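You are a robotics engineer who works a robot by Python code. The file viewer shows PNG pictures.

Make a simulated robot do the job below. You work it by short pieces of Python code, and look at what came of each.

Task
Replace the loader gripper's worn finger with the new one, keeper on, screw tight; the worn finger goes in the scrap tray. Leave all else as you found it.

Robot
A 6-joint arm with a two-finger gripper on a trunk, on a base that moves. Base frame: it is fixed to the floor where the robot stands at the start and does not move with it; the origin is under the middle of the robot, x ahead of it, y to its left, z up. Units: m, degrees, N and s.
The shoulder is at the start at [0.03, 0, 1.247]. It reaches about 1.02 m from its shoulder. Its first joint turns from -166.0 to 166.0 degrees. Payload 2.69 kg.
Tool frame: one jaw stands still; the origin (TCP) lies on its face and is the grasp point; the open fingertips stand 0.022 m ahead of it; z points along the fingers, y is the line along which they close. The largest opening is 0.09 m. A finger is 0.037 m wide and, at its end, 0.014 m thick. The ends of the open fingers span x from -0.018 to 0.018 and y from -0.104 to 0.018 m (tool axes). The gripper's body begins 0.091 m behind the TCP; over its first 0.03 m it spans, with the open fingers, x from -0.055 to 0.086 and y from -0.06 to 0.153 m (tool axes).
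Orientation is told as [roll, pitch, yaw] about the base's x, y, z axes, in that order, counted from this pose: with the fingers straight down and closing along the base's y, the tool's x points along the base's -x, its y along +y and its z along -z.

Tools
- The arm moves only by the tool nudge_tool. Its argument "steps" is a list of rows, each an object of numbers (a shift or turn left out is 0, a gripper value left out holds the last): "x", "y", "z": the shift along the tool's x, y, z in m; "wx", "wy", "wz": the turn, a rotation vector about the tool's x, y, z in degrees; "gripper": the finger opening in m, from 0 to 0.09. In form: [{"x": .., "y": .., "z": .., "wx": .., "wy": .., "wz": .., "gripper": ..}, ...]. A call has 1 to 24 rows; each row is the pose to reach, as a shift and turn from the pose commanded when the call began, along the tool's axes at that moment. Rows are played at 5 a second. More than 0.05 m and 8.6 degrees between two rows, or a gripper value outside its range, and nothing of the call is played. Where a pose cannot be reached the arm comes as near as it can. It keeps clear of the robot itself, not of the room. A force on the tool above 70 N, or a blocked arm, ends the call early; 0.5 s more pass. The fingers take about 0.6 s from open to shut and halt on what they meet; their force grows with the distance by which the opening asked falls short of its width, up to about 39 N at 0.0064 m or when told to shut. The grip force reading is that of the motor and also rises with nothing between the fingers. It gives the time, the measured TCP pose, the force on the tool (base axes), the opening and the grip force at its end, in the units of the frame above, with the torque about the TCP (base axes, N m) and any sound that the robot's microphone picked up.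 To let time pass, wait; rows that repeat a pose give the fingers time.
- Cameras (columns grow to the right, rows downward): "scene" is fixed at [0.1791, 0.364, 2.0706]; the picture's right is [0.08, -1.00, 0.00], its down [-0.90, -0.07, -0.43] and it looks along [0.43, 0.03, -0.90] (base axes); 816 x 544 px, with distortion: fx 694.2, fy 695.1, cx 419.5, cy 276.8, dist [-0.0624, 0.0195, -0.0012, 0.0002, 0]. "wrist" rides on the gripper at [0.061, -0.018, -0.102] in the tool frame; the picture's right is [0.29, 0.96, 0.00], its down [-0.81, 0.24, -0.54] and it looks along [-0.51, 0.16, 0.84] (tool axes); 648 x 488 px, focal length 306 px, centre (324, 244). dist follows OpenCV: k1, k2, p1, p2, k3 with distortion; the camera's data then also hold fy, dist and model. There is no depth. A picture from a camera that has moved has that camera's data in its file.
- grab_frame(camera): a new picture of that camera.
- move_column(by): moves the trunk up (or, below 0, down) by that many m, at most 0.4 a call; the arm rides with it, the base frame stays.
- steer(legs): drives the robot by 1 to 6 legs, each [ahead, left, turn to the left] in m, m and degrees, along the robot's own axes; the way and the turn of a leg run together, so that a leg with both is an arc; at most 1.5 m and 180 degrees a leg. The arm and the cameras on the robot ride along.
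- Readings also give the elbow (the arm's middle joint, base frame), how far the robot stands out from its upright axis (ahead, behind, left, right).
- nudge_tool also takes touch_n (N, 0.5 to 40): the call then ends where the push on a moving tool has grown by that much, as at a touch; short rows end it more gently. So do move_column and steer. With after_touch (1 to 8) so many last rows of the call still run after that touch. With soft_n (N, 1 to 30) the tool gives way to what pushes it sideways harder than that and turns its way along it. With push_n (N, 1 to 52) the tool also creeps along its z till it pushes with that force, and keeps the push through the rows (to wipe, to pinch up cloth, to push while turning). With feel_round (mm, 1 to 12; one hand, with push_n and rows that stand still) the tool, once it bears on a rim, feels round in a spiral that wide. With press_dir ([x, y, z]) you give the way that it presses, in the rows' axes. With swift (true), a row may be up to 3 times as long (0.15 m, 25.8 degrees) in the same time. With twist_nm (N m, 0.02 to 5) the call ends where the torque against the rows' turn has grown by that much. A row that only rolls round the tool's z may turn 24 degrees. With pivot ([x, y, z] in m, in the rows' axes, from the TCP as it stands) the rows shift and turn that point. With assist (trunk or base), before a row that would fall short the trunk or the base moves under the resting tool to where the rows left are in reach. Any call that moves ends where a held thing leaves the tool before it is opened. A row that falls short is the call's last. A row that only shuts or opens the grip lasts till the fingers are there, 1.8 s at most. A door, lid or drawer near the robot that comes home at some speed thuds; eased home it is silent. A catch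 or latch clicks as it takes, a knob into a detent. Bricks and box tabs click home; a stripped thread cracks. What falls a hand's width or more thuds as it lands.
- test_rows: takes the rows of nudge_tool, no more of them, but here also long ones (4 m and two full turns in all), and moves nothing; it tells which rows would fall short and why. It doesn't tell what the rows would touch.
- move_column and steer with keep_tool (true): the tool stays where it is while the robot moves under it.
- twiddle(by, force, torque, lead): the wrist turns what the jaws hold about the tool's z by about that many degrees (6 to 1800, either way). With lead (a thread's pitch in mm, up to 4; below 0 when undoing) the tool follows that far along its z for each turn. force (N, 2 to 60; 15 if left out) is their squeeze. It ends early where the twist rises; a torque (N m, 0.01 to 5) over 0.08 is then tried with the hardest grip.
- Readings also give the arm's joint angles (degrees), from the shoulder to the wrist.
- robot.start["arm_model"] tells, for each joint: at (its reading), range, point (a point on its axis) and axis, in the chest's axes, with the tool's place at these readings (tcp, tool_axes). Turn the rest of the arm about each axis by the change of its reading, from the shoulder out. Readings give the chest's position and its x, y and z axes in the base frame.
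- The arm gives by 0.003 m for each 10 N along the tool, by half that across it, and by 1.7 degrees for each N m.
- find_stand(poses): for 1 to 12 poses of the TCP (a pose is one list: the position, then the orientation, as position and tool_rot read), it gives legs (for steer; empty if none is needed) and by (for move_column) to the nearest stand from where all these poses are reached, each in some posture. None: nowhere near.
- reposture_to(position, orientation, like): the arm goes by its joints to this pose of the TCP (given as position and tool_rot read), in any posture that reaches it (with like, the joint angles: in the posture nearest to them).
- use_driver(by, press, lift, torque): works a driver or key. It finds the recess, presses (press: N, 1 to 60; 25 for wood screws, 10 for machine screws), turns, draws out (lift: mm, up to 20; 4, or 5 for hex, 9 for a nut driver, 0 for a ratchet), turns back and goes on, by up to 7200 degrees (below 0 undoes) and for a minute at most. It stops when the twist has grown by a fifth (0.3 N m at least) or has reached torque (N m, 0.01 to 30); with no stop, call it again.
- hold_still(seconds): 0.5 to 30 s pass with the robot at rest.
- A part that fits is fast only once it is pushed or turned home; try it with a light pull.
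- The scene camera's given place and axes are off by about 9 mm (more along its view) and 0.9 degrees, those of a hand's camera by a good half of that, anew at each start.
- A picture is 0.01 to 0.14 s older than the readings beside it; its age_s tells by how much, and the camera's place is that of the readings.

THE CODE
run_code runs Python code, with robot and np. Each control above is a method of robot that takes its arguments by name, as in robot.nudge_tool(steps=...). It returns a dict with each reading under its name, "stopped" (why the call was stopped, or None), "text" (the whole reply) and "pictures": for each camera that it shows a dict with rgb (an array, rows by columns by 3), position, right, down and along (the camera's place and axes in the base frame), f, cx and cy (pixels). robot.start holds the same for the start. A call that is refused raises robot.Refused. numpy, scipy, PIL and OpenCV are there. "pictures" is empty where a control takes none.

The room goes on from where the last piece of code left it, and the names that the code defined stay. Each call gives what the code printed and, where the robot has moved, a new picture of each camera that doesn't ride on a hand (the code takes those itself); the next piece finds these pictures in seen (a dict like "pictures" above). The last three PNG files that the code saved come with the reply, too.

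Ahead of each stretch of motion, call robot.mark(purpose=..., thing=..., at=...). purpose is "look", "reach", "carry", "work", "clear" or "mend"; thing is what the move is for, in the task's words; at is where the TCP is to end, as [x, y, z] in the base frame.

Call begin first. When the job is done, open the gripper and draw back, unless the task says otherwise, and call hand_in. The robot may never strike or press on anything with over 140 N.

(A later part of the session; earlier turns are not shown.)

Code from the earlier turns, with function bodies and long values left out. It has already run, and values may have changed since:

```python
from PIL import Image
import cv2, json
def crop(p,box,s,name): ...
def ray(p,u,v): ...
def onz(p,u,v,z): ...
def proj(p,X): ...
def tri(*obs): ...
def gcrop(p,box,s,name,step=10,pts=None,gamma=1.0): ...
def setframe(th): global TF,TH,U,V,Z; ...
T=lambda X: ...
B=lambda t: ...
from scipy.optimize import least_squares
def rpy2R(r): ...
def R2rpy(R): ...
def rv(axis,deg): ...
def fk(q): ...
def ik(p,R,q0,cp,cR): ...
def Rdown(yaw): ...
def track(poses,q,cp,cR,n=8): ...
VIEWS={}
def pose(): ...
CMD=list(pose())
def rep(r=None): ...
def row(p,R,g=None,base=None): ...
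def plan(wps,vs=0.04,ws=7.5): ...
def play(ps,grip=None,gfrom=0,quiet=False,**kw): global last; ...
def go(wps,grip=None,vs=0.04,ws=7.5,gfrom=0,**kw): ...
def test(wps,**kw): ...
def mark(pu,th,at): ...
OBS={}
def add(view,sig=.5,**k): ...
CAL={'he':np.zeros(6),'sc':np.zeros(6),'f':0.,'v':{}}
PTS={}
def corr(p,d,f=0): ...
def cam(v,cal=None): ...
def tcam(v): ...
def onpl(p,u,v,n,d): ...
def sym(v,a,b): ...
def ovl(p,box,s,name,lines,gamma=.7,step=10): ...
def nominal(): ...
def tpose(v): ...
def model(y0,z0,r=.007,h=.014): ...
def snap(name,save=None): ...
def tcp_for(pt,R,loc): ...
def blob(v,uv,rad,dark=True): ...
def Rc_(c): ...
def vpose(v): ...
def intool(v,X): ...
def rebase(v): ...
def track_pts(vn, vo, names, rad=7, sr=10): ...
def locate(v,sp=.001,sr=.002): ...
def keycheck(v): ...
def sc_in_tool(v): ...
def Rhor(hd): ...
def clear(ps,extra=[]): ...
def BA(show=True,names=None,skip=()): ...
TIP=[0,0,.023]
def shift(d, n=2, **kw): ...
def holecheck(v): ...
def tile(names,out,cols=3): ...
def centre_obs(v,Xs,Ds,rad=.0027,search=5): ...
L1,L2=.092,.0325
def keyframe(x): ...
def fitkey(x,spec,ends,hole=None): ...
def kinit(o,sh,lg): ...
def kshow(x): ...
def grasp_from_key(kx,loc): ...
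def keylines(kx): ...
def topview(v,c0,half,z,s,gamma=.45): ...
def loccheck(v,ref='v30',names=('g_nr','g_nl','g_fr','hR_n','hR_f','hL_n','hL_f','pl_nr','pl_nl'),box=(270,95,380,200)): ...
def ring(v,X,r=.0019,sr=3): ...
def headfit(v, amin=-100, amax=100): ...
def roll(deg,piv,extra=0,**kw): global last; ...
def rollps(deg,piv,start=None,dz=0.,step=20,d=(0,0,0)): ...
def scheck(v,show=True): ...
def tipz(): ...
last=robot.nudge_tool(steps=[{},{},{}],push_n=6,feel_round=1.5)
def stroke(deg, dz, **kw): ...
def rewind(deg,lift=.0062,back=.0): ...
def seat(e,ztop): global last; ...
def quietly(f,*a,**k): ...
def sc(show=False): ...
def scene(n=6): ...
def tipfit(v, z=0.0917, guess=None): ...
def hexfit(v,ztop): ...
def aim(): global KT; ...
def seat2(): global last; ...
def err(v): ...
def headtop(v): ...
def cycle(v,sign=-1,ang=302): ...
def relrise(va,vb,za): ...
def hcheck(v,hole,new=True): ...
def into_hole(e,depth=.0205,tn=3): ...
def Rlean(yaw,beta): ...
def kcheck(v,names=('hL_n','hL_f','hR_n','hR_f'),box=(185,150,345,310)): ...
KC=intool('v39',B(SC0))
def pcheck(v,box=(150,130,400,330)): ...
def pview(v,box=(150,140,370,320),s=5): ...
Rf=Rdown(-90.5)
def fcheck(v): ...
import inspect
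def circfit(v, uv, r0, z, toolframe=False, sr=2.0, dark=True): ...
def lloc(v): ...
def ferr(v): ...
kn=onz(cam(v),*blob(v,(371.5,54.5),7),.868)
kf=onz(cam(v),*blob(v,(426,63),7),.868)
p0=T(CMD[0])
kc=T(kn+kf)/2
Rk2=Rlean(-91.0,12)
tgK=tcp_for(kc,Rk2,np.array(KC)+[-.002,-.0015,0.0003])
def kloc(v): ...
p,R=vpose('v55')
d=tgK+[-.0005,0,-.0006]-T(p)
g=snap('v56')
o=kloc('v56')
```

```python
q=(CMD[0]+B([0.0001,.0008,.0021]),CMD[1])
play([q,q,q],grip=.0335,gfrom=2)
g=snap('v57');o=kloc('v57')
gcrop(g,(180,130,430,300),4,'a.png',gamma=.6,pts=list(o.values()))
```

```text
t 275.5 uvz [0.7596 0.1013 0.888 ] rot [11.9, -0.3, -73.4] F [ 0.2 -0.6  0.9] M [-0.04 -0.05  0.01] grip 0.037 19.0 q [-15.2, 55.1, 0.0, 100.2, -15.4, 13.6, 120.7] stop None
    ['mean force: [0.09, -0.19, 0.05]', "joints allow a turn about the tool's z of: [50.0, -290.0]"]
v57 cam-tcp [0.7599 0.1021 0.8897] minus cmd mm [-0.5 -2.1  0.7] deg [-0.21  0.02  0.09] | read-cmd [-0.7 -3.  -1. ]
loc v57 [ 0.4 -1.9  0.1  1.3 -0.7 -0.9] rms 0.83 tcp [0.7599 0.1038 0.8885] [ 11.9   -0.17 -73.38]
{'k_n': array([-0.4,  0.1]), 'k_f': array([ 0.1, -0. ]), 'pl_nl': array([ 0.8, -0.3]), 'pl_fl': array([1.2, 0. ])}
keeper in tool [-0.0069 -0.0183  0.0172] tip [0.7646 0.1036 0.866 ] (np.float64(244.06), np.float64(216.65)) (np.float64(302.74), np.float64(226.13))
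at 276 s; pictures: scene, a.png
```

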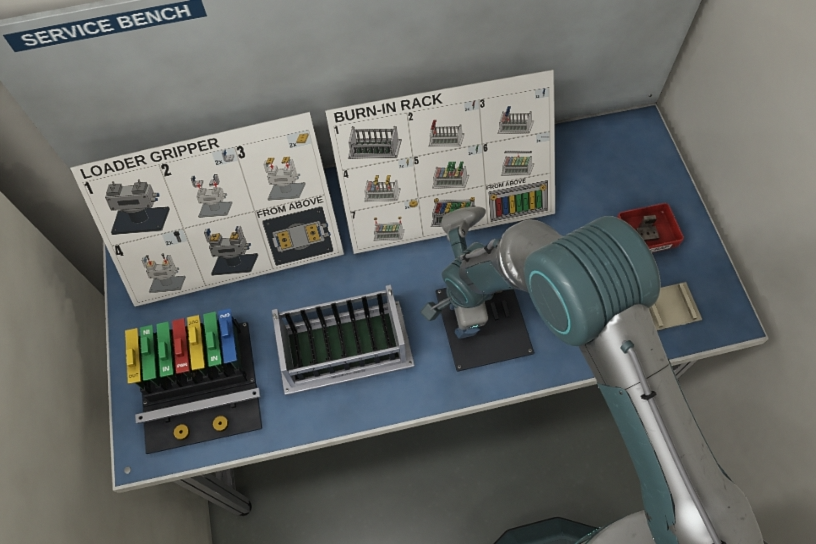

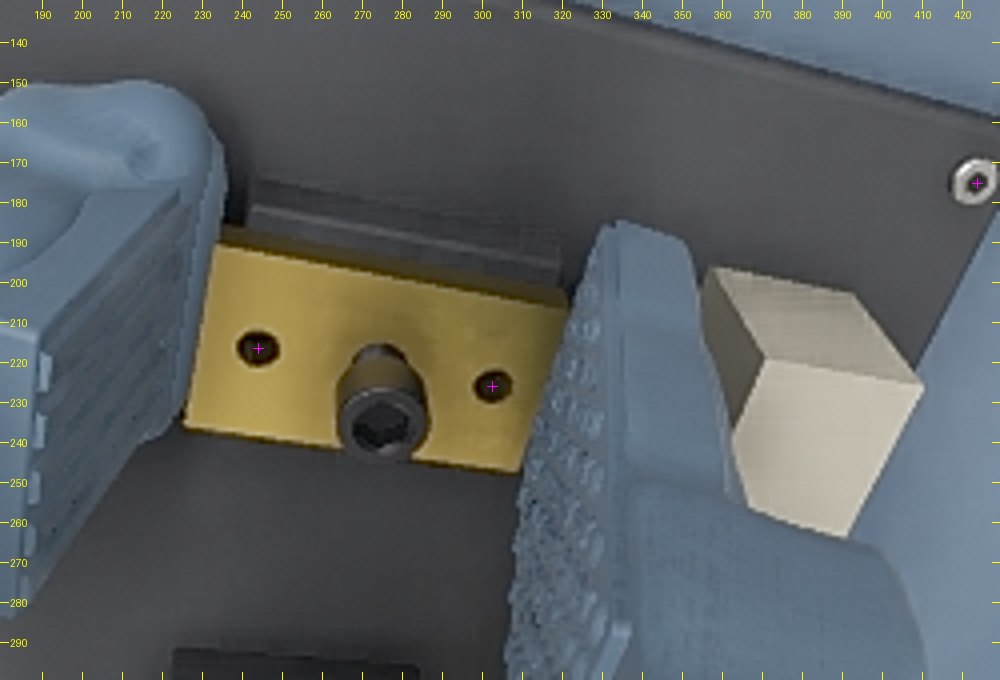

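```python
KC2=np.array([-.0066,-.0183,.0166]);Rk3=Rlean(-90.7,12)
seatK=np.array([.7316,-.1534,.9733]);tgS=tcp_for(seatK,Rk3,KC2);print(tgS)
mark('carry','keeper',tgS)
p0=T(CMD[0])
go([(p0+[0,0,.018],Rk2)],vs=.015)
g=snap('v58');a,b=blob('v58',(244,216.6),7),blob('v58',(302.7,226.1),7);print(a,b)
gcrop(g,(180,130,430,300),4,'b.png',gamma=.6,pts=[a,b])
if np.hypot(a[0]-244.06,a[1]-216.65)<.8 and np.hypot(b[0]-302.74,b[1]-226.13)<.8 and last['grip_force']>15:
    wps=[([.756,.101,.955],Rk2),([.745,.06,1.025],Rk2),([.745,-.03,1.058],Rk3),([.746,-.10,1.055],Rk3),(tgS+[0,.012,.035],Rk3),(tgS+[0,.007,.018],Rk3)]
    go(wps,vs=.03)
    g=snap('v59','a.png')
```

```text
[ 0.7461 -0.147   0.9933]
t 276.4 uvz [0.7594 0.1019 0.904 ] rot [11.9, -0.3, -73.4] F [-0.6  0.2 -0.8] M [-0.02 -0.02 -0.01] grip 0.037 19.8 q [-15.2, 53.1, 0.0, 101.0, -14.2, 14.8, 119.5] stop None
    ["joints allow a turn about the tool's z of: [50.0, -290.0]"]
v58 cam-tcp [0.7586 0.103  0.9054] minus cmd mm [-1.8 -1.2 -1.6] deg [-0.33  0.08  0.16] | read-cmd [-1.  -2.4 -3. ]
(np.float64(244.08), np.float64(216.65)) (np.float64(302.88), np.float64(226.14))
t 280.2 uvz [ 0.7434 -0.139   1.0107] rot [11.9, -0.3, -73.4] F [-0.9  0.8  0. ] M [-0.05  0.01 -0.03] grip 0.037 19.2 q [10.6, 38.7, 0.0, 108.6, 4.9, 20.9, 76.0] stop None
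    ["joints allow a turn about the tool's z of: [90.0, -250.0]"]
v59 cam-tcp [ 0.7422 -0.1379  1.0108] minus cmd mm [-3.9  2.1 -0.5] deg [-0.16  0.15 -0.12] | read-cmd [-2.7  1.  -0.6]
at 280 s; pictures: scene, b.png, a.png
```

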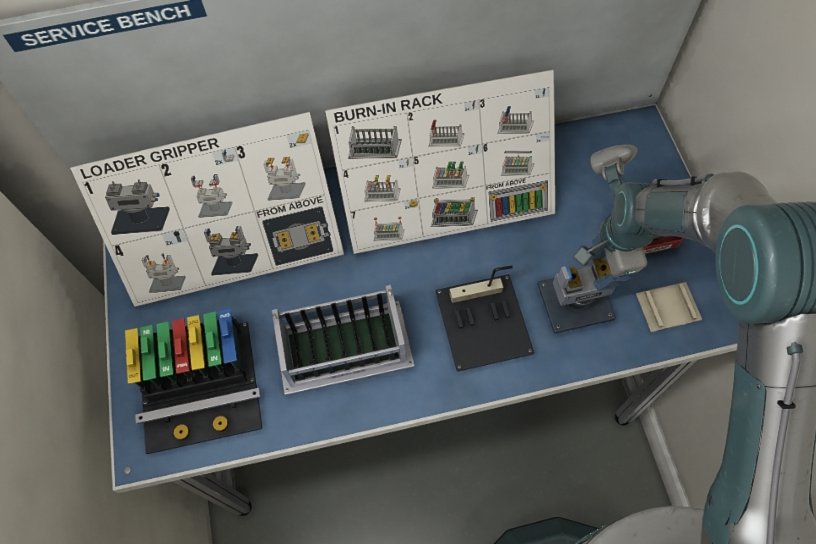

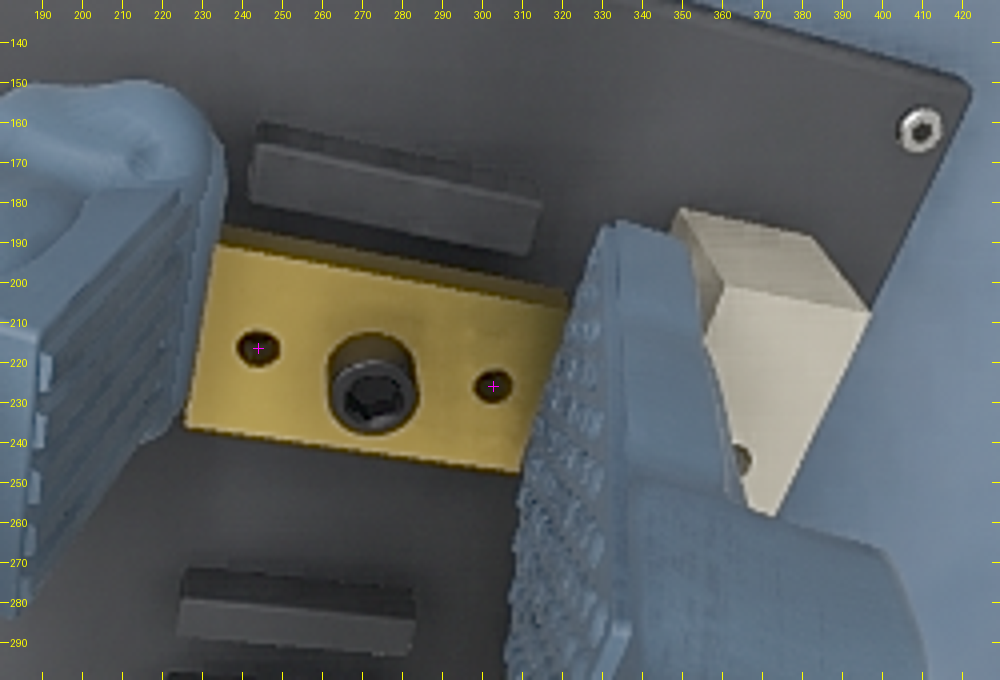

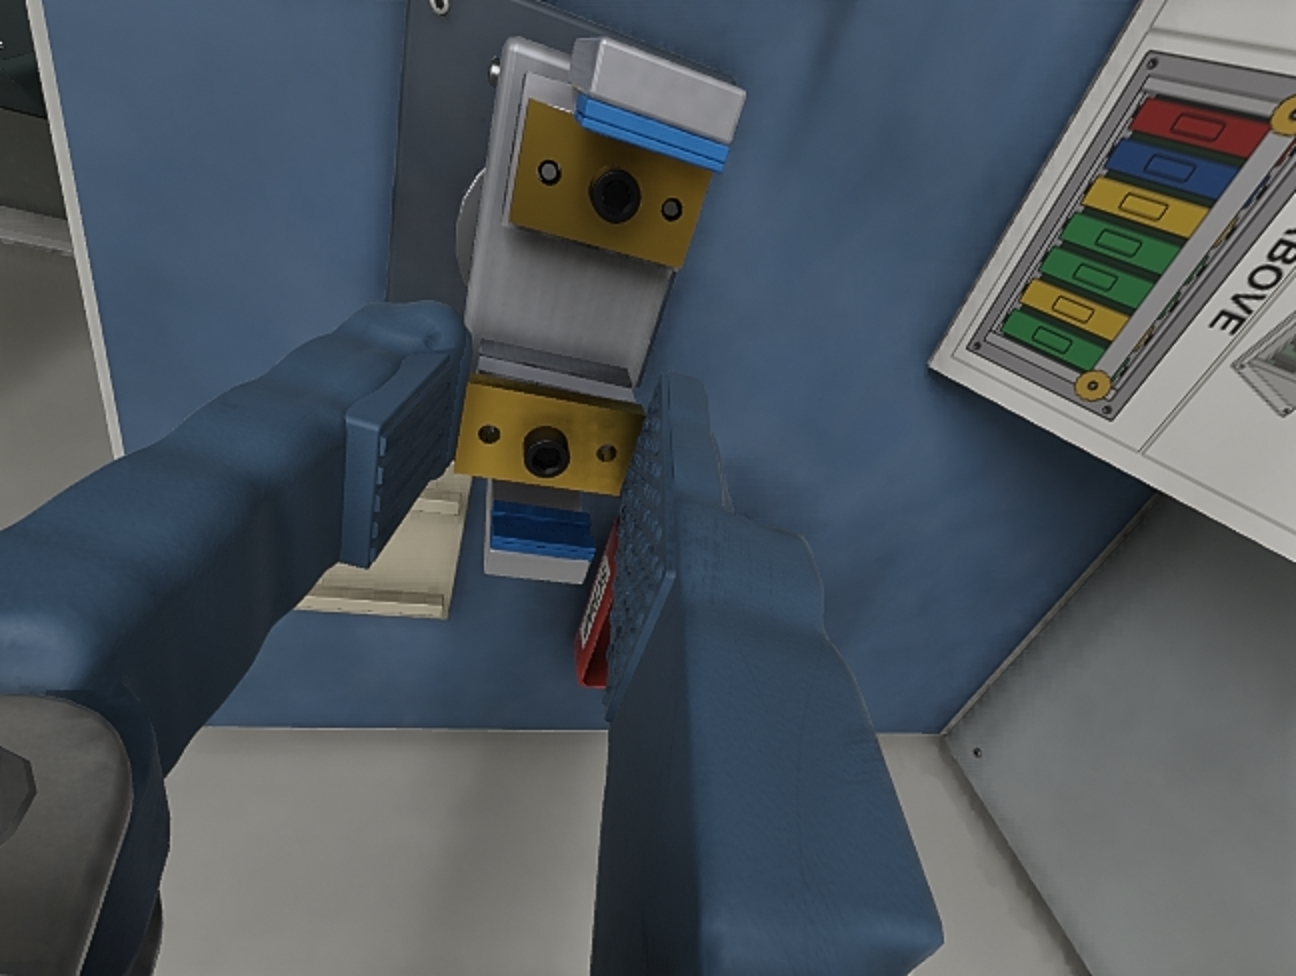

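```python
def kin(v,a0,b0,lean=12.):
    # keeper holes in tool frame, from their spacing and the keeper's level attitude
    c=tcam(v);a,b=blob(v,a0,7),blob(v,b0,7);n=np.array([0,np.sin(np.radians(lean)),-np.cos(np.radians(lean))])
    def at(px,h):
        d=onz(c,*px,.02)-c['position'];return c['position']+d*(h-n@c['position'])/(n@d)
    h=least_squares(lambda h:[np.linalg.norm(at(a,h[0])-at(b,h[0]))-.02615],[-.02]).x[0]
    A,Bq=at(a,h),at(b,h);print(v,a,b,((A+Bq)/2).round(4),np.degrees(np.arctan2((Bq-A)[0],.026)).round(2));return A,Bq
K42=kin('v42',(244.3,212.8),(303.7,223.2));K43=kin('v43',(244.3,212.8),(303.7,223.2));K57=kin('v57',(244,216.6),(302.7,226.1));K58=kin('v58',(244,216.6),(302.7,226.1));K56=kin('v56',(242,217),(302.6,227))
def lloc2(v):
    CAL['v'].pop(v,None)
    for k in [k for k in OBS if k[0]==v]: OBS.pop(k)
    o={n:ring(v,PTS[n],sr=6) for n in('hL_n','hL_f')};add(v,.25,**o);locate(v)
    print({n:(np.array(o[n])-proj(cam(v),PTS[n])[0]).round(2) for n in o});return o
lloc2('v39');p,R=vpose('v39');print('v39 holes',[T(p+R@k) for k in K42],[T(p+R@k) for k in K43],T(PTS['hR_n']),T(PTS['hR_f']))
o=lloc2('v59');p,R=vpose('v59');print('now',[T(p+R@k) for k in K58],[T(p+R@k) for k in K57])
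gcrop(VIEWS['v59'],(200,60,380,310),4,'a.png',gamma=.6,pts=list(o.values())+list(proj(cam('v59'),[PTS[n] for n in('b_nl','b_nr','b_fl','b_fr')]))+list(proj(tcam('v59'),K58)))
```

```text
v42 (np.float64(244.31), np.float64(212.98)) (np.float64(303.76), np.float64(223.33)) [-0.0041 -0.0183  0.015 ] -0.44
v43 (np.float64(244.33), np.float64(213.0)) (np.float64(303.74), np.float64(223.36)) [-0.0041 -0.0183  0.015 ] -0.46
v57 (np.float64(244.06), np.float64(216.65)) (np.float64(302.74), np.float64(226.13)) [-0.0064 -0.0183  0.0161] 0.14
v58 (np.float64(244.08), np.float64(216.65)) (np.float64(302.88), np.float64(226.14)) [-0.0062 -0.0183  0.0159] 0.15
v56 (np.float64(242.22), np.float64(217.12)) (np.float64(302.56), np.float64(226.98)) [-0.0049 -0.0185  0.0127] -0.04
loc v39 [ 1.1 -0.2  0.3 -0.1  0.3  0.4] rms 0.16 tcp [ 0.7469 -0.1491  0.992 ] [ 11.78   0.44 -73.07]
{'hL_n': array([-0.05,  0.04]), 'hL_f': array([ 0.03, -0.04])}
v39 holes [array([ 0.7189, -0.1527,  0.9736]), array([ 0.745 , -0.1531,  0.9735])] [array([ 0.7189, -0.1527,  0.9736]), array([ 0.745 , -0.1532,  0.9735])] [ 0.7186 -0.153   0.9733] [ 0.7446 -0.1532  0.9733]
loc v59 [ 0.8 -0.3 -0.2  0.  -0.   1. ] rms 0.63 tcp [ 0.7429 -0.1373  1.011 ] [ 11.88  -0.14 -73.37]
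{'hL_n': array([-0.06,  0.22]), 'hL_f': array([ 0.04, -0.22])}
now [array([ 0.7151, -0.1432,  0.9917]), array([ 0.7413, -0.1435,  0.9917])] [array([ 0.7151, -0.1433,  0.9915]), array([ 0.7413, -0.1436,  0.9914])]
at 280 s; pictures: a.png
```

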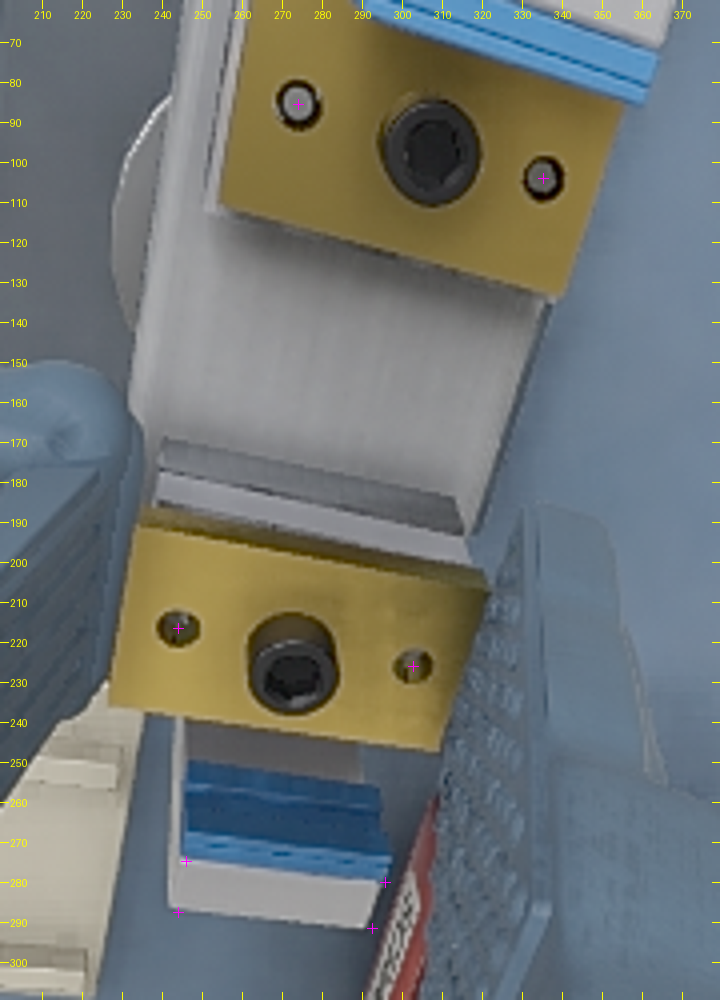

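```python
KH=[(a+b)/2 for a,b in zip(K57,K58)];PINS=[B([.7186,-.1531,.9734]),B([.7447,-.1534,.9734])]
def kerr(v):
    g=snap(v);o=lloc2(v);p,R=vpose(v);E=[T(p+R@k-q) for k,q in zip(KH,PINS)];print('keeper err mm',[(e*1e3).round(1) for e in E],'cmd-meas',(T(CMD[0]-p)*1e3).round(1))
    gcrop(g,(210,150,340,310),6,'a.png',gamma=.6,pts=list(proj(cam(v),[PTS[n] for n in('b_nl','b_nr','b_fl','b_fr')]))+list(proj(tcam(v),KH)))
    return (E[0]+E[1])/2
go([(tgS+[0,.0025,.0145],Rk3)],vs=.004,touch_n=4)
e=kerr('v60')
```

```text
t 281.7 uvz [ 0.7438 -0.1444  1.0076] rot [11.9, -0.2, -73.4] F [ 0.2  0.5 -1.2] M [ 0.02  0.02 -0.02] grip 0.037 19.3 q [11.3, 39.3, 0.0, 108.0, 5.3, 20.8, 74.9] stop None
    ["joints allow a turn about the tool's z of: [100.0, -240.0]"]
v60 cam-tcp [ 0.745  -0.1441  1.0089] minus cmd mm [-1.1  0.4  1.1] deg [-0.12  0.16 -0.17] | read-cmd [-2.3  0.1 -0.2]
loc v60 [-0.2 -1.1 -0.1  0.3 -0.7  0.9] rms 0.7 tcp [ 0.7445 -0.1432  1.0082] [ 11.83  -0.1  -73.43]
{'hL_n': array([-0.11,  0.22]), 'hL_f': array([ 0.13, -0.21])}
keeper err mm [array([-1.9,  4. , 15.5]), array([-1.8,  4. , 15.4])] cmd-meas [ 1.6 -1.3 -0.4]
at 282 s; pictures: scene, a.png
```

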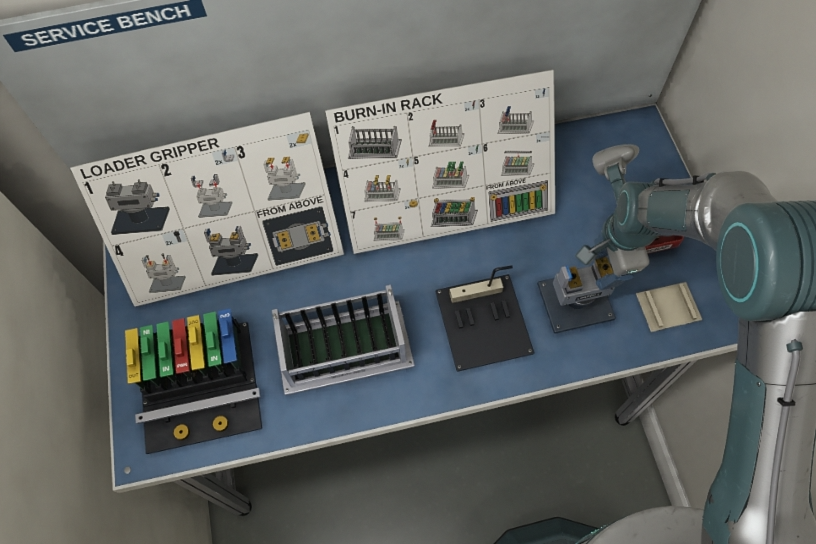

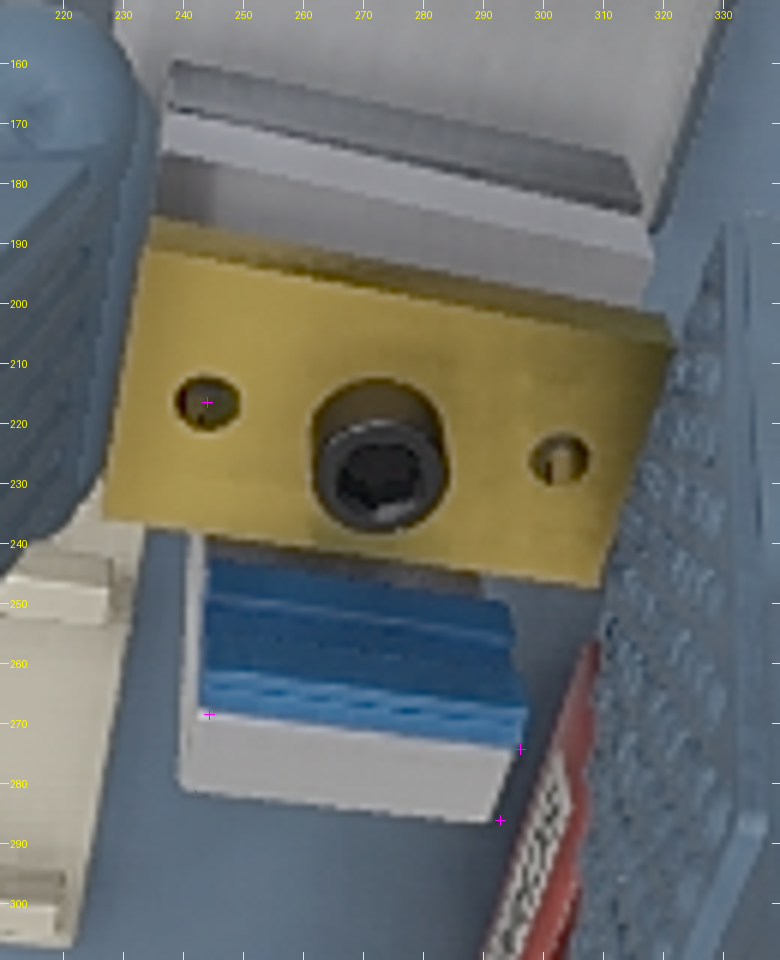

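```python
def rect(v,O,A,Bv,na,nb,res=.00005):
    a,b=np.meshgrid(np.arange(na),np.arange(nb));X=B(O)+(a[...,None]*B(A)+b[...,None]*B(Bv))*res
    u=proj(cam(v),X.reshape(-1,3)).reshape(nb,na,2).astype(np.float32)
    return cv2.remap(VIEWS[v]['rgb'],u[...,0],u[...,1],cv2.INTER_CUBIC)
print(T(onz(cam('v60'),237,167.5,.9603)),T(onz(cam('v60'),316.3,185,.9603)))
lloc2('v38');lloc2('v40');lloc2('v41')
ims=[rect(v,[.705,-.1395,.972],[1,0,0],[0,0,-1],1060,440) for v in('v39','v41','v59','v60')]
im=np.vstack([np.hstack(ims[:2]),np.hstack(ims[2:])]);im=(255*(im/255.)**.6).astype(np.uint8)
for x0 in(0,1060):
    for u_ in(.7126,.7506): im[::6,x0+int((u_-.705)/.00005)]=(255,0,255)
Image.fromarray(im).resize((1590,660),Image.BICUBIC).save('a.png')
```

```text
[ 0.7115 -0.1394  0.9603] [ 0.7518 -0.1403  0.9603]
loc v38 [ 0.2 -0.3 -1.   0.  -0.5  1.2] rms 0.72 tcp [ 0.7477 -0.1481  0.9928] [ 11.94   0.03 -73.38]
{'hL_n': array([-0.01,  0.25]), 'hL_f': array([ 0.01, -0.26])}
loc v40 [ 0.3 -0.4 -0.8  0.3 -0.2  0.5] rms 0.32 tcp [ 0.7474 -0.1507  1.0084] [ 11.82   0.56 -73.17]
{'hL_n': array([0.01, 0.11]), 'hL_f': array([-0.02, -0.11])}
loc v41 [ 0.5 -0.5  0.3  0.  -0.1  0.7] rms 0.47 tcp [ 0.7456 -0.1443  1.0147] [ 11.97   0.4  -73.2 ]
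{'hL_n': array([-0.11,  0.13]), 'hL_f': array([ 0.1 , -0.12])}
at 282 s; pictures: a.png
```

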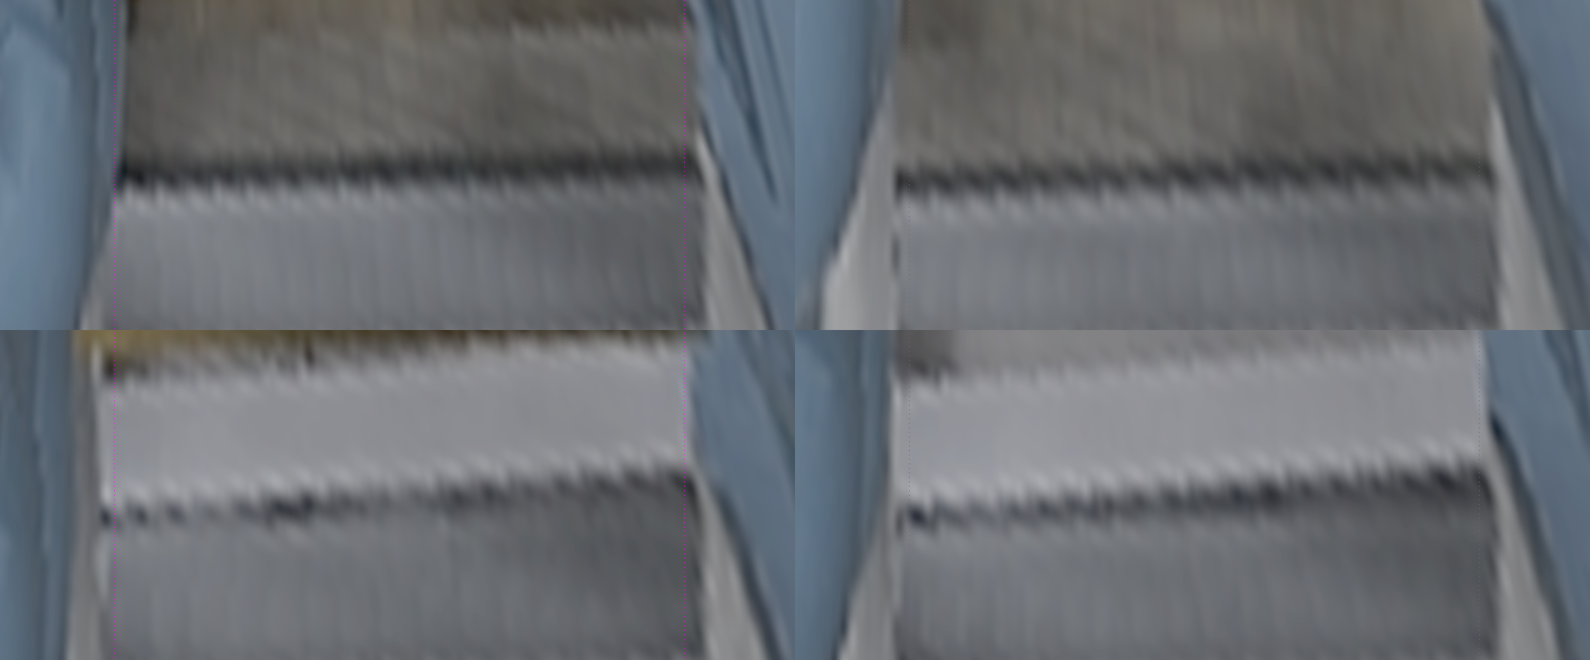

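```python
ps=[(CMD[0]+B(d),CMD[1]) for d in([.0008,-.0018,-.0015],[.0014,-.0033,-.003],[.0014,-.0036,-.005],[.0014,-.0036,-.0075],[.0014,-.0036,-.0098])]
play(ps,touch_n=4)
e=kerr('v61')
```

```text
t 283.1 uvz [ 0.7452 -0.149   0.9958] rot [11.9, -0.3, -73.4] F [-0.5  0.5 -0.4] M [0. 0. 0.] grip 0.037 19.4 q [11.6, 40.7, 0.0, 107.6, 5.7, 19.9, 74.2] stop None
    ["joints allow a turn about the tool's z of: [100.0, -240.0]"]
v61 cam-tcp [ 0.7451 -0.1489  0.997 ] minus cmd mm [-2.4 -0.8 -1. ] deg [-0.24  0.15 -0.21] | read-cmd [-2.3 -0.9 -2.2]
loc v61 [ 1.  -1.3 -1.   0.6  0.1  0.7] rms 0.31 tcp [ 0.7456 -0.147   0.9972] [ 11.87  -0.19 -73.43]
{'hL_n': array([-0.01,  0.12]), 'hL_f': array([-0.01, -0.1 ])}
keeper err mm [array([-0.8,  0.2,  4.5]), array([-0.7,  0.1,  4.4])] cmd-meas [ 1.9 -1.1  0.8]
at 283 s; pictures: scene, a.png
```

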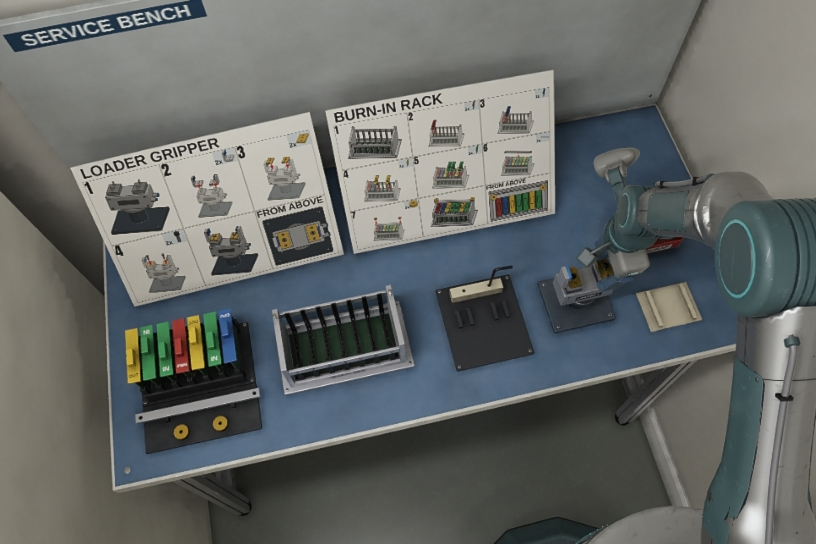

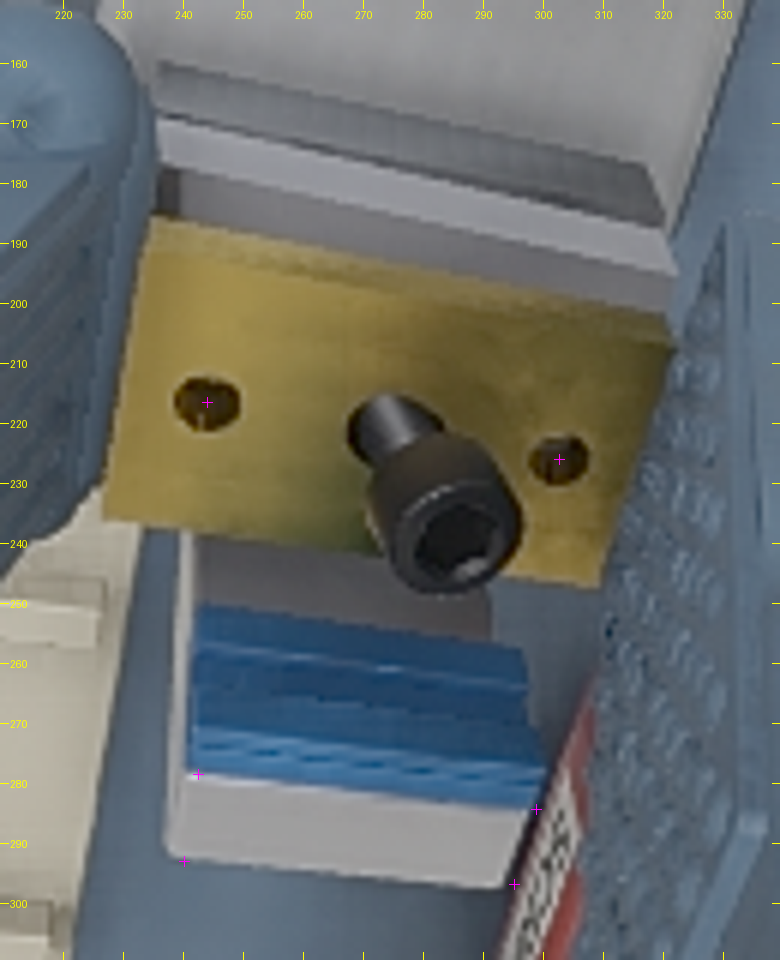

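```python
v='v61';p,R=vpose(v);kc_=p+R@(KH[0]+KH[1])/2
for z in(.9895,.9903):
    px,rr=circfit(v,(285.3,239.3),.0047,z,sr=1.5,dark=None);H=onz(cam(v),*px,z);ax=T(H-(kc_-[0,0,.0025]));ax/=np.linalg.norm(ax)
    print(px,rr,'head',T(H),'keeper',T(kc_),'lean',np.degrees(ax[:2]).round(1),'tip',(T(H)-ax*.022).round(4))
gcrop(VIEWS[v],(255,200,315,260),16,'a.png',gamma=.5,step=5,pts=[px]+list(proj(cam(v),[kc_,kc_+[0,0,.0125]])))
```

```text
[285.  239.7] 0.0046 head [ 0.7349 -0.1542  0.9895] keeper [ 0.7309 -0.1531  0.9778] lean [15.5 -4.2] tip [ 0.7289 -0.1526  0.9684]
[285.  239.8] 0.0045000000000000005 head [ 0.7347 -0.1537  0.9903] keeper [ 0.7309 -0.1531  0.9778] lean [14.2 -2.3] tip [ 0.7293 -0.1528  0.969 ]
at 283 s; pictures: a.png
```

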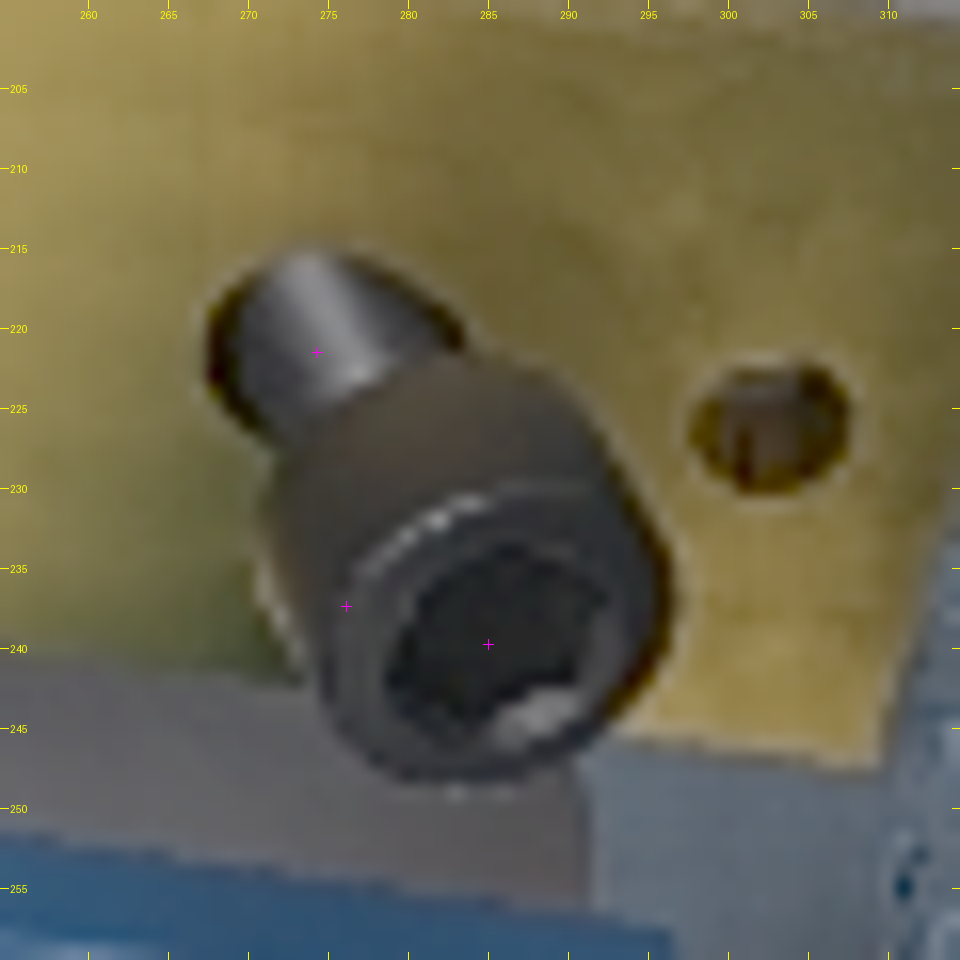

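```python
mark('mend','screw',T(CMD[0])+[.003,-.0004,.001])
shift([.003,-.0004,.001],n=3,touch_n=4)
e=kerr('v62')
```

```text
t 284.3 uvz [ 0.7485 -0.1488  0.9981] rot [11.8, -0.3, -73.4] F [-0.7  0.4  0. ] M [ 0.02  0.03 -0.01] grip 0.037 19.5 q [11.6, 40.8, 0.0, 107.0, 5.5, 20.4, 74.4] stop None
    ["joints allow a turn about the tool's z of: [100.0, -240.0]"]
v62 cam-tcp [ 0.7482 -0.1464  0.9996] minus cmd mm [-2.3  2.1  0.5] deg [-0.12  0.18 -0.07] | read-cmd [-2.  -0.3 -0.9]
loc v62 [-0.1  0.   1.6 -0.4 -0.3  0.3] rms 0.41 tcp [ 0.7486 -0.1473  0.9983] [ 11.82  -0.14 -73.29]
{'hL_n': array([-0.13,  0.04]), 'hL_f': array([ 0.14, -0.05])}
keeper err mm [array([ 2.2, -0.2,  5.6]), array([ 2.3, -0.2,  5.5])] cmd-meas [ 1.9 -1.1  0.7]
at 284 s; pictures: scene, a.png
```

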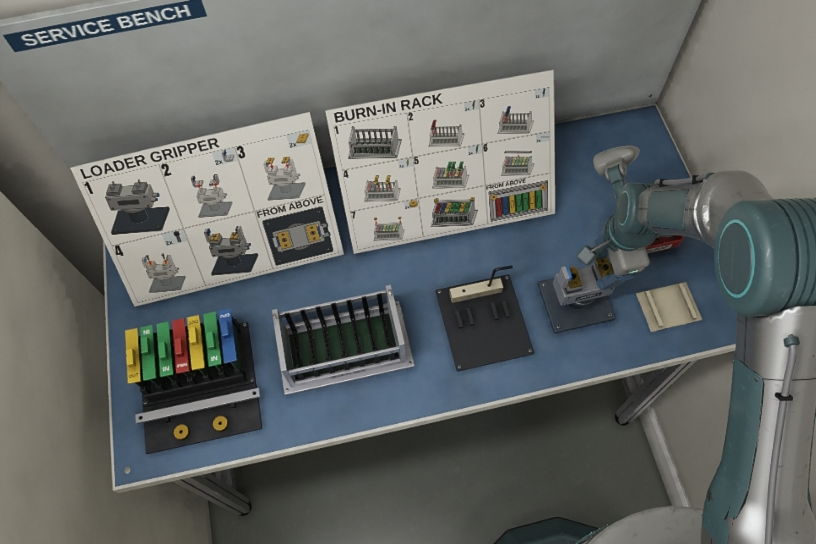

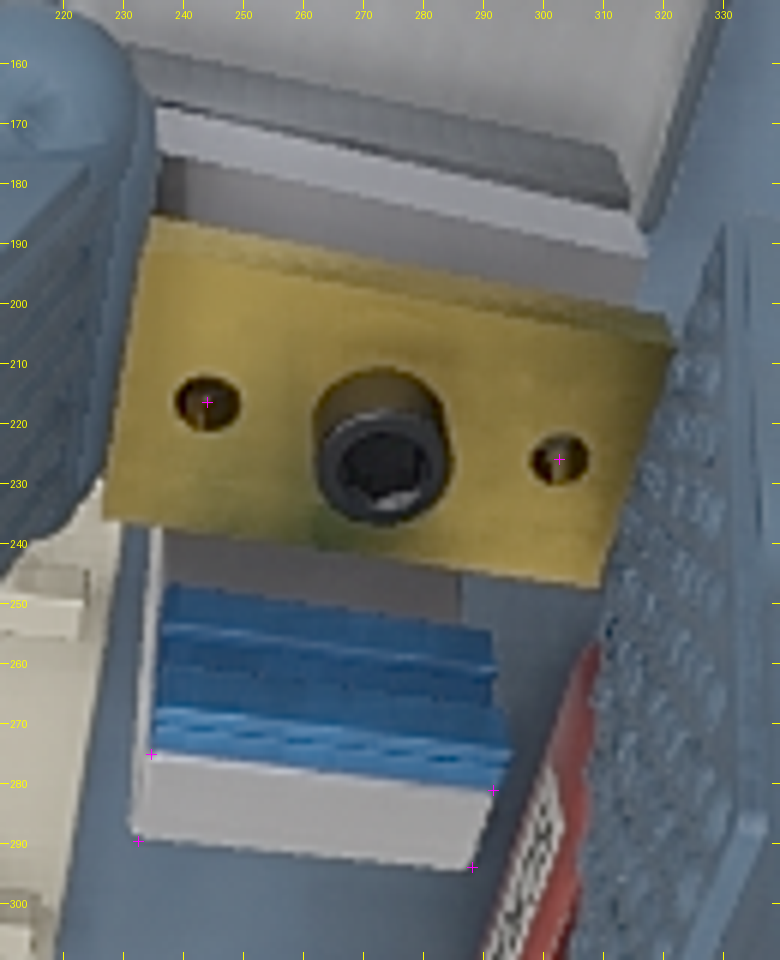

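```python
mark('carry','keeper',tgS)
ps=[(CMD[0]+B(d),CMD[1]) for d in([-.0013,0,-.0002],[-.0022,0.0001,-.0006],[-.0022,0.0001,-.002],[-.0022,0.0001,-.004],[-.0022,0.0001,-.006],[-.0022,0.0001,-.0075])]
play(ps,touch_n=4)
e=kerr('v63')
```

```text
t 286.2 uvz [ 0.7473 -0.1482  0.992 ] rot [11.8, -0.3, -73.4] F [-1.7 -0.5 -0.1] M [-0.   -0.01  0.03] grip 0.0363 18.6 q [11.5, 41.3, 0.0, 107.2, 5.6, 19.7, 74.3] stop stopped in row 6: the force on the tool changed by as much as was asked; the commanded pose now lies on the row's line, as far along as the tool got
    ["joints allow a turn about the tool's z of: [100.0, -240.0]", "stopped in row 6: the force on the tool changed by as much as was asked; the commanded pose now lies on the row's line, as far along as the tool got"]
v63 cam-tcp [ 0.7462 -0.147   0.9926] minus cmd mm [-1.1  1.2  0.6] deg [0.07 0.02 0.1 ] | read-cmd [0. 0. 0.]
loc v63 [ 0.6  0.3 -0.4 -0.4 -0.6  1.6] rms 1.01 tcp [ 0.7466 -0.1469  0.9932] [ 11.81  -0.23 -73.4 ]
{'hL_n': array([-0.05,  0.33]), 'hL_f': array([ 0.04, -0.38])}
keeper err mm [array([0.2, 0.3, 0.5]), array([0.3, 0.2, 0.4])] cmd-meas [ 0.7 -1.3 -1.2]
at 286 s; pictures: scene, a.png
```

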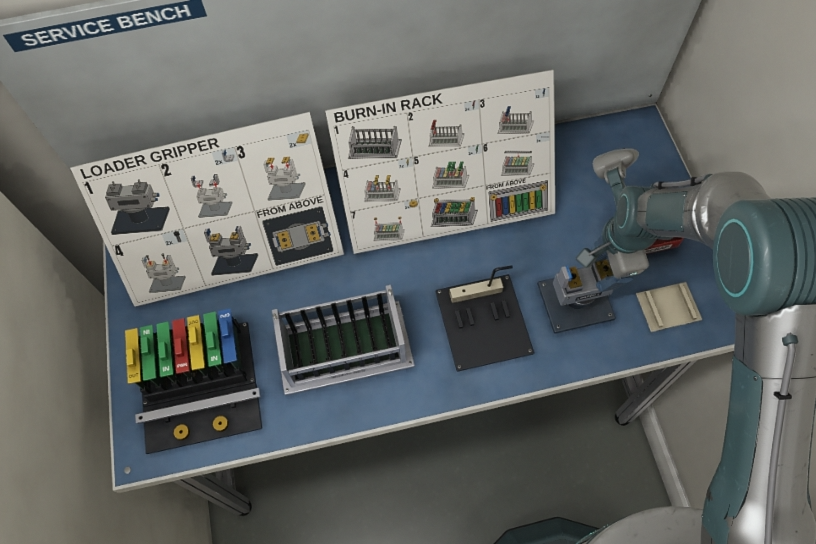

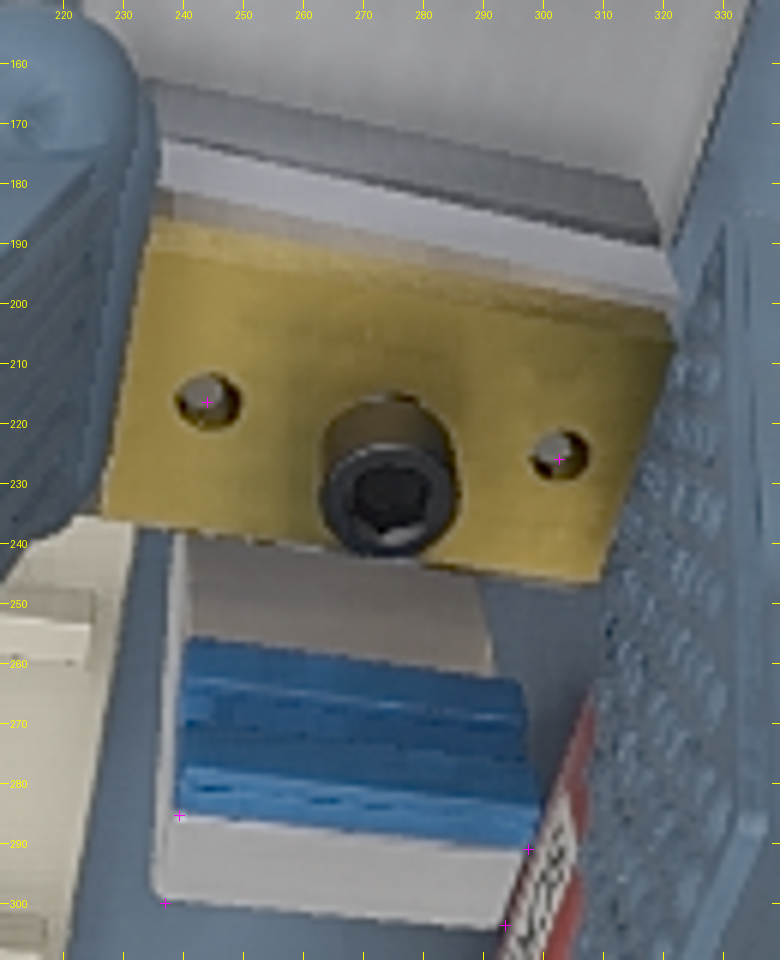

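```python
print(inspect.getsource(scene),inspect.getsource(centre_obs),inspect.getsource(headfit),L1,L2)
S=scene()
o0=onz(cam('v49'),520,290,.9495);e0=onz(cam('v49'),480,343,.9495);print(T(o0),T(e0))
kx=kinit(o0,e0-o0,PTS['bh_r']-o0)
kx=fitkey(kx,[('v49',np.arange(.012,.066,.006),np.arange(.011,.029,.004)),(S,np.arange(.012,.066,.008),np.arange(.011,.029,.005))],[('v49',[L2,0,0],np.array([480,342.]))],hole=PTS['bh_r']);kshow(kx)
gcrop(VIEWS['v49'],(430,180,550,360),5,'a.png',gamma=.6,pts=proj(cam('v49'),keylines(kx)))
gcrop(S,(470,250,530,300),14,'b.png',gamma=.8,pts=proj(S,keylines(kx)))
print(grasp_from_key(kx,[.0065,-.004,.0015])[0],R2rpy(grasp_from_key(kx,[0,0,0])[1]))
```

```text
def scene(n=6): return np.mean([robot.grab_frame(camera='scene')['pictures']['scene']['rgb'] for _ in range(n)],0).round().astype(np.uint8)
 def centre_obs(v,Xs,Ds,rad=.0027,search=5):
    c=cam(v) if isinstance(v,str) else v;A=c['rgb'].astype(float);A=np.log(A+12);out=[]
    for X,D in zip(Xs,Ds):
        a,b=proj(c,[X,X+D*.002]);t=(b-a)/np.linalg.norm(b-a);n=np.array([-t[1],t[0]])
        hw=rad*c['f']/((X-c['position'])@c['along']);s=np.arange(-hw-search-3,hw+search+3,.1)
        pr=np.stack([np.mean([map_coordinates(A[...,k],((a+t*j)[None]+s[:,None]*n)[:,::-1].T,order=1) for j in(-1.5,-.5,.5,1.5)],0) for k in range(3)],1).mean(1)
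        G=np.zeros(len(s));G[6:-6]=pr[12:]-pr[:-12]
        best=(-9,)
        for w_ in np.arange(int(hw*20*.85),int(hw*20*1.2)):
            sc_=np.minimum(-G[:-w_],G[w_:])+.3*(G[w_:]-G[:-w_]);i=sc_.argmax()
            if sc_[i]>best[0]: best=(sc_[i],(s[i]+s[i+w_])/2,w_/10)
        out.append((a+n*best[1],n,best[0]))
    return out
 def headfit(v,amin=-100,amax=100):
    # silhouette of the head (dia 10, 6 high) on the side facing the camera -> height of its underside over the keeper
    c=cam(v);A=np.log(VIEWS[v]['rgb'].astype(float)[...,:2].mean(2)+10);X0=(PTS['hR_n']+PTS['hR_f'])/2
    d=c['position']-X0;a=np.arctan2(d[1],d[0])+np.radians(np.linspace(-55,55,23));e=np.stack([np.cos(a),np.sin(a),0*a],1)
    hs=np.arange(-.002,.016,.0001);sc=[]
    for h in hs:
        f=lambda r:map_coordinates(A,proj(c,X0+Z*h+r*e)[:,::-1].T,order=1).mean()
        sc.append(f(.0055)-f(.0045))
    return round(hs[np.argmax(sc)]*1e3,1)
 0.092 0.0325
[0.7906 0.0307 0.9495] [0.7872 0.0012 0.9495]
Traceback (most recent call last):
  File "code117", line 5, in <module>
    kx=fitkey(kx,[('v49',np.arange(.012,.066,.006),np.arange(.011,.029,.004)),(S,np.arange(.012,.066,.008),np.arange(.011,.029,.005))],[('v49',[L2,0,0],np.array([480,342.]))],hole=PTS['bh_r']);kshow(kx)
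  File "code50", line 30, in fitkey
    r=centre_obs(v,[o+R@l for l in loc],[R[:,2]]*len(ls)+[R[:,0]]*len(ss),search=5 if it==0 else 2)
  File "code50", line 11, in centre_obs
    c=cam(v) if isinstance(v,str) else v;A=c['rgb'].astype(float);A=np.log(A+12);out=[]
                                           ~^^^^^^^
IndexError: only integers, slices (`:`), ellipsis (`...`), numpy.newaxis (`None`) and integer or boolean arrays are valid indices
at 286 s; pictures: none, as the robot has not moved
```

```python
def scam():
    c=dict(cam('sc'));c['rgb']=scene();return c
S=scam()
kx=kinit(o0,e0-o0,PTS['bh_r']-o0)
kx=fitkey(kx,[('v49',np.arange(.012,.066,.006),np.arange(.011,.029,.004)),(S,np.arange(.012,.066,.008),np.arange(.011,.029,.005))],[('v49',[L2,0,0],np.array([480,342.]))],hole=PTS['bh_r']);kshow(kx)
gcrop(VIEWS['v49'],(430,180,550,360),5,'a.png',gamma=.6,pts=proj(cam('v49'),keylines(kx)))
gcrop(S,(470,250,530,300),14,'b.png',gamma=.8,pts=proj(S,keylines(kx)))
print(grasp_from_key(kx,[.0065,-.004,.0015])[0],R2rpy(grasp_from_key(kx,[0,0,0])[1]))
```

```text
n 25 rms 0.72
corner [0.7905 0.0315 0.9484] short [-0.0534 -0.997  -0.056 ] hd -93.1 long [ 0.0321  0.0544 -0.998 ] tip [0.7934 0.0365 0.8566]
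[0.7941 0.0247 0.9497] [  1.672    3.2117 -75.5684]
at 286 s; pictures: a.png, b.png
```

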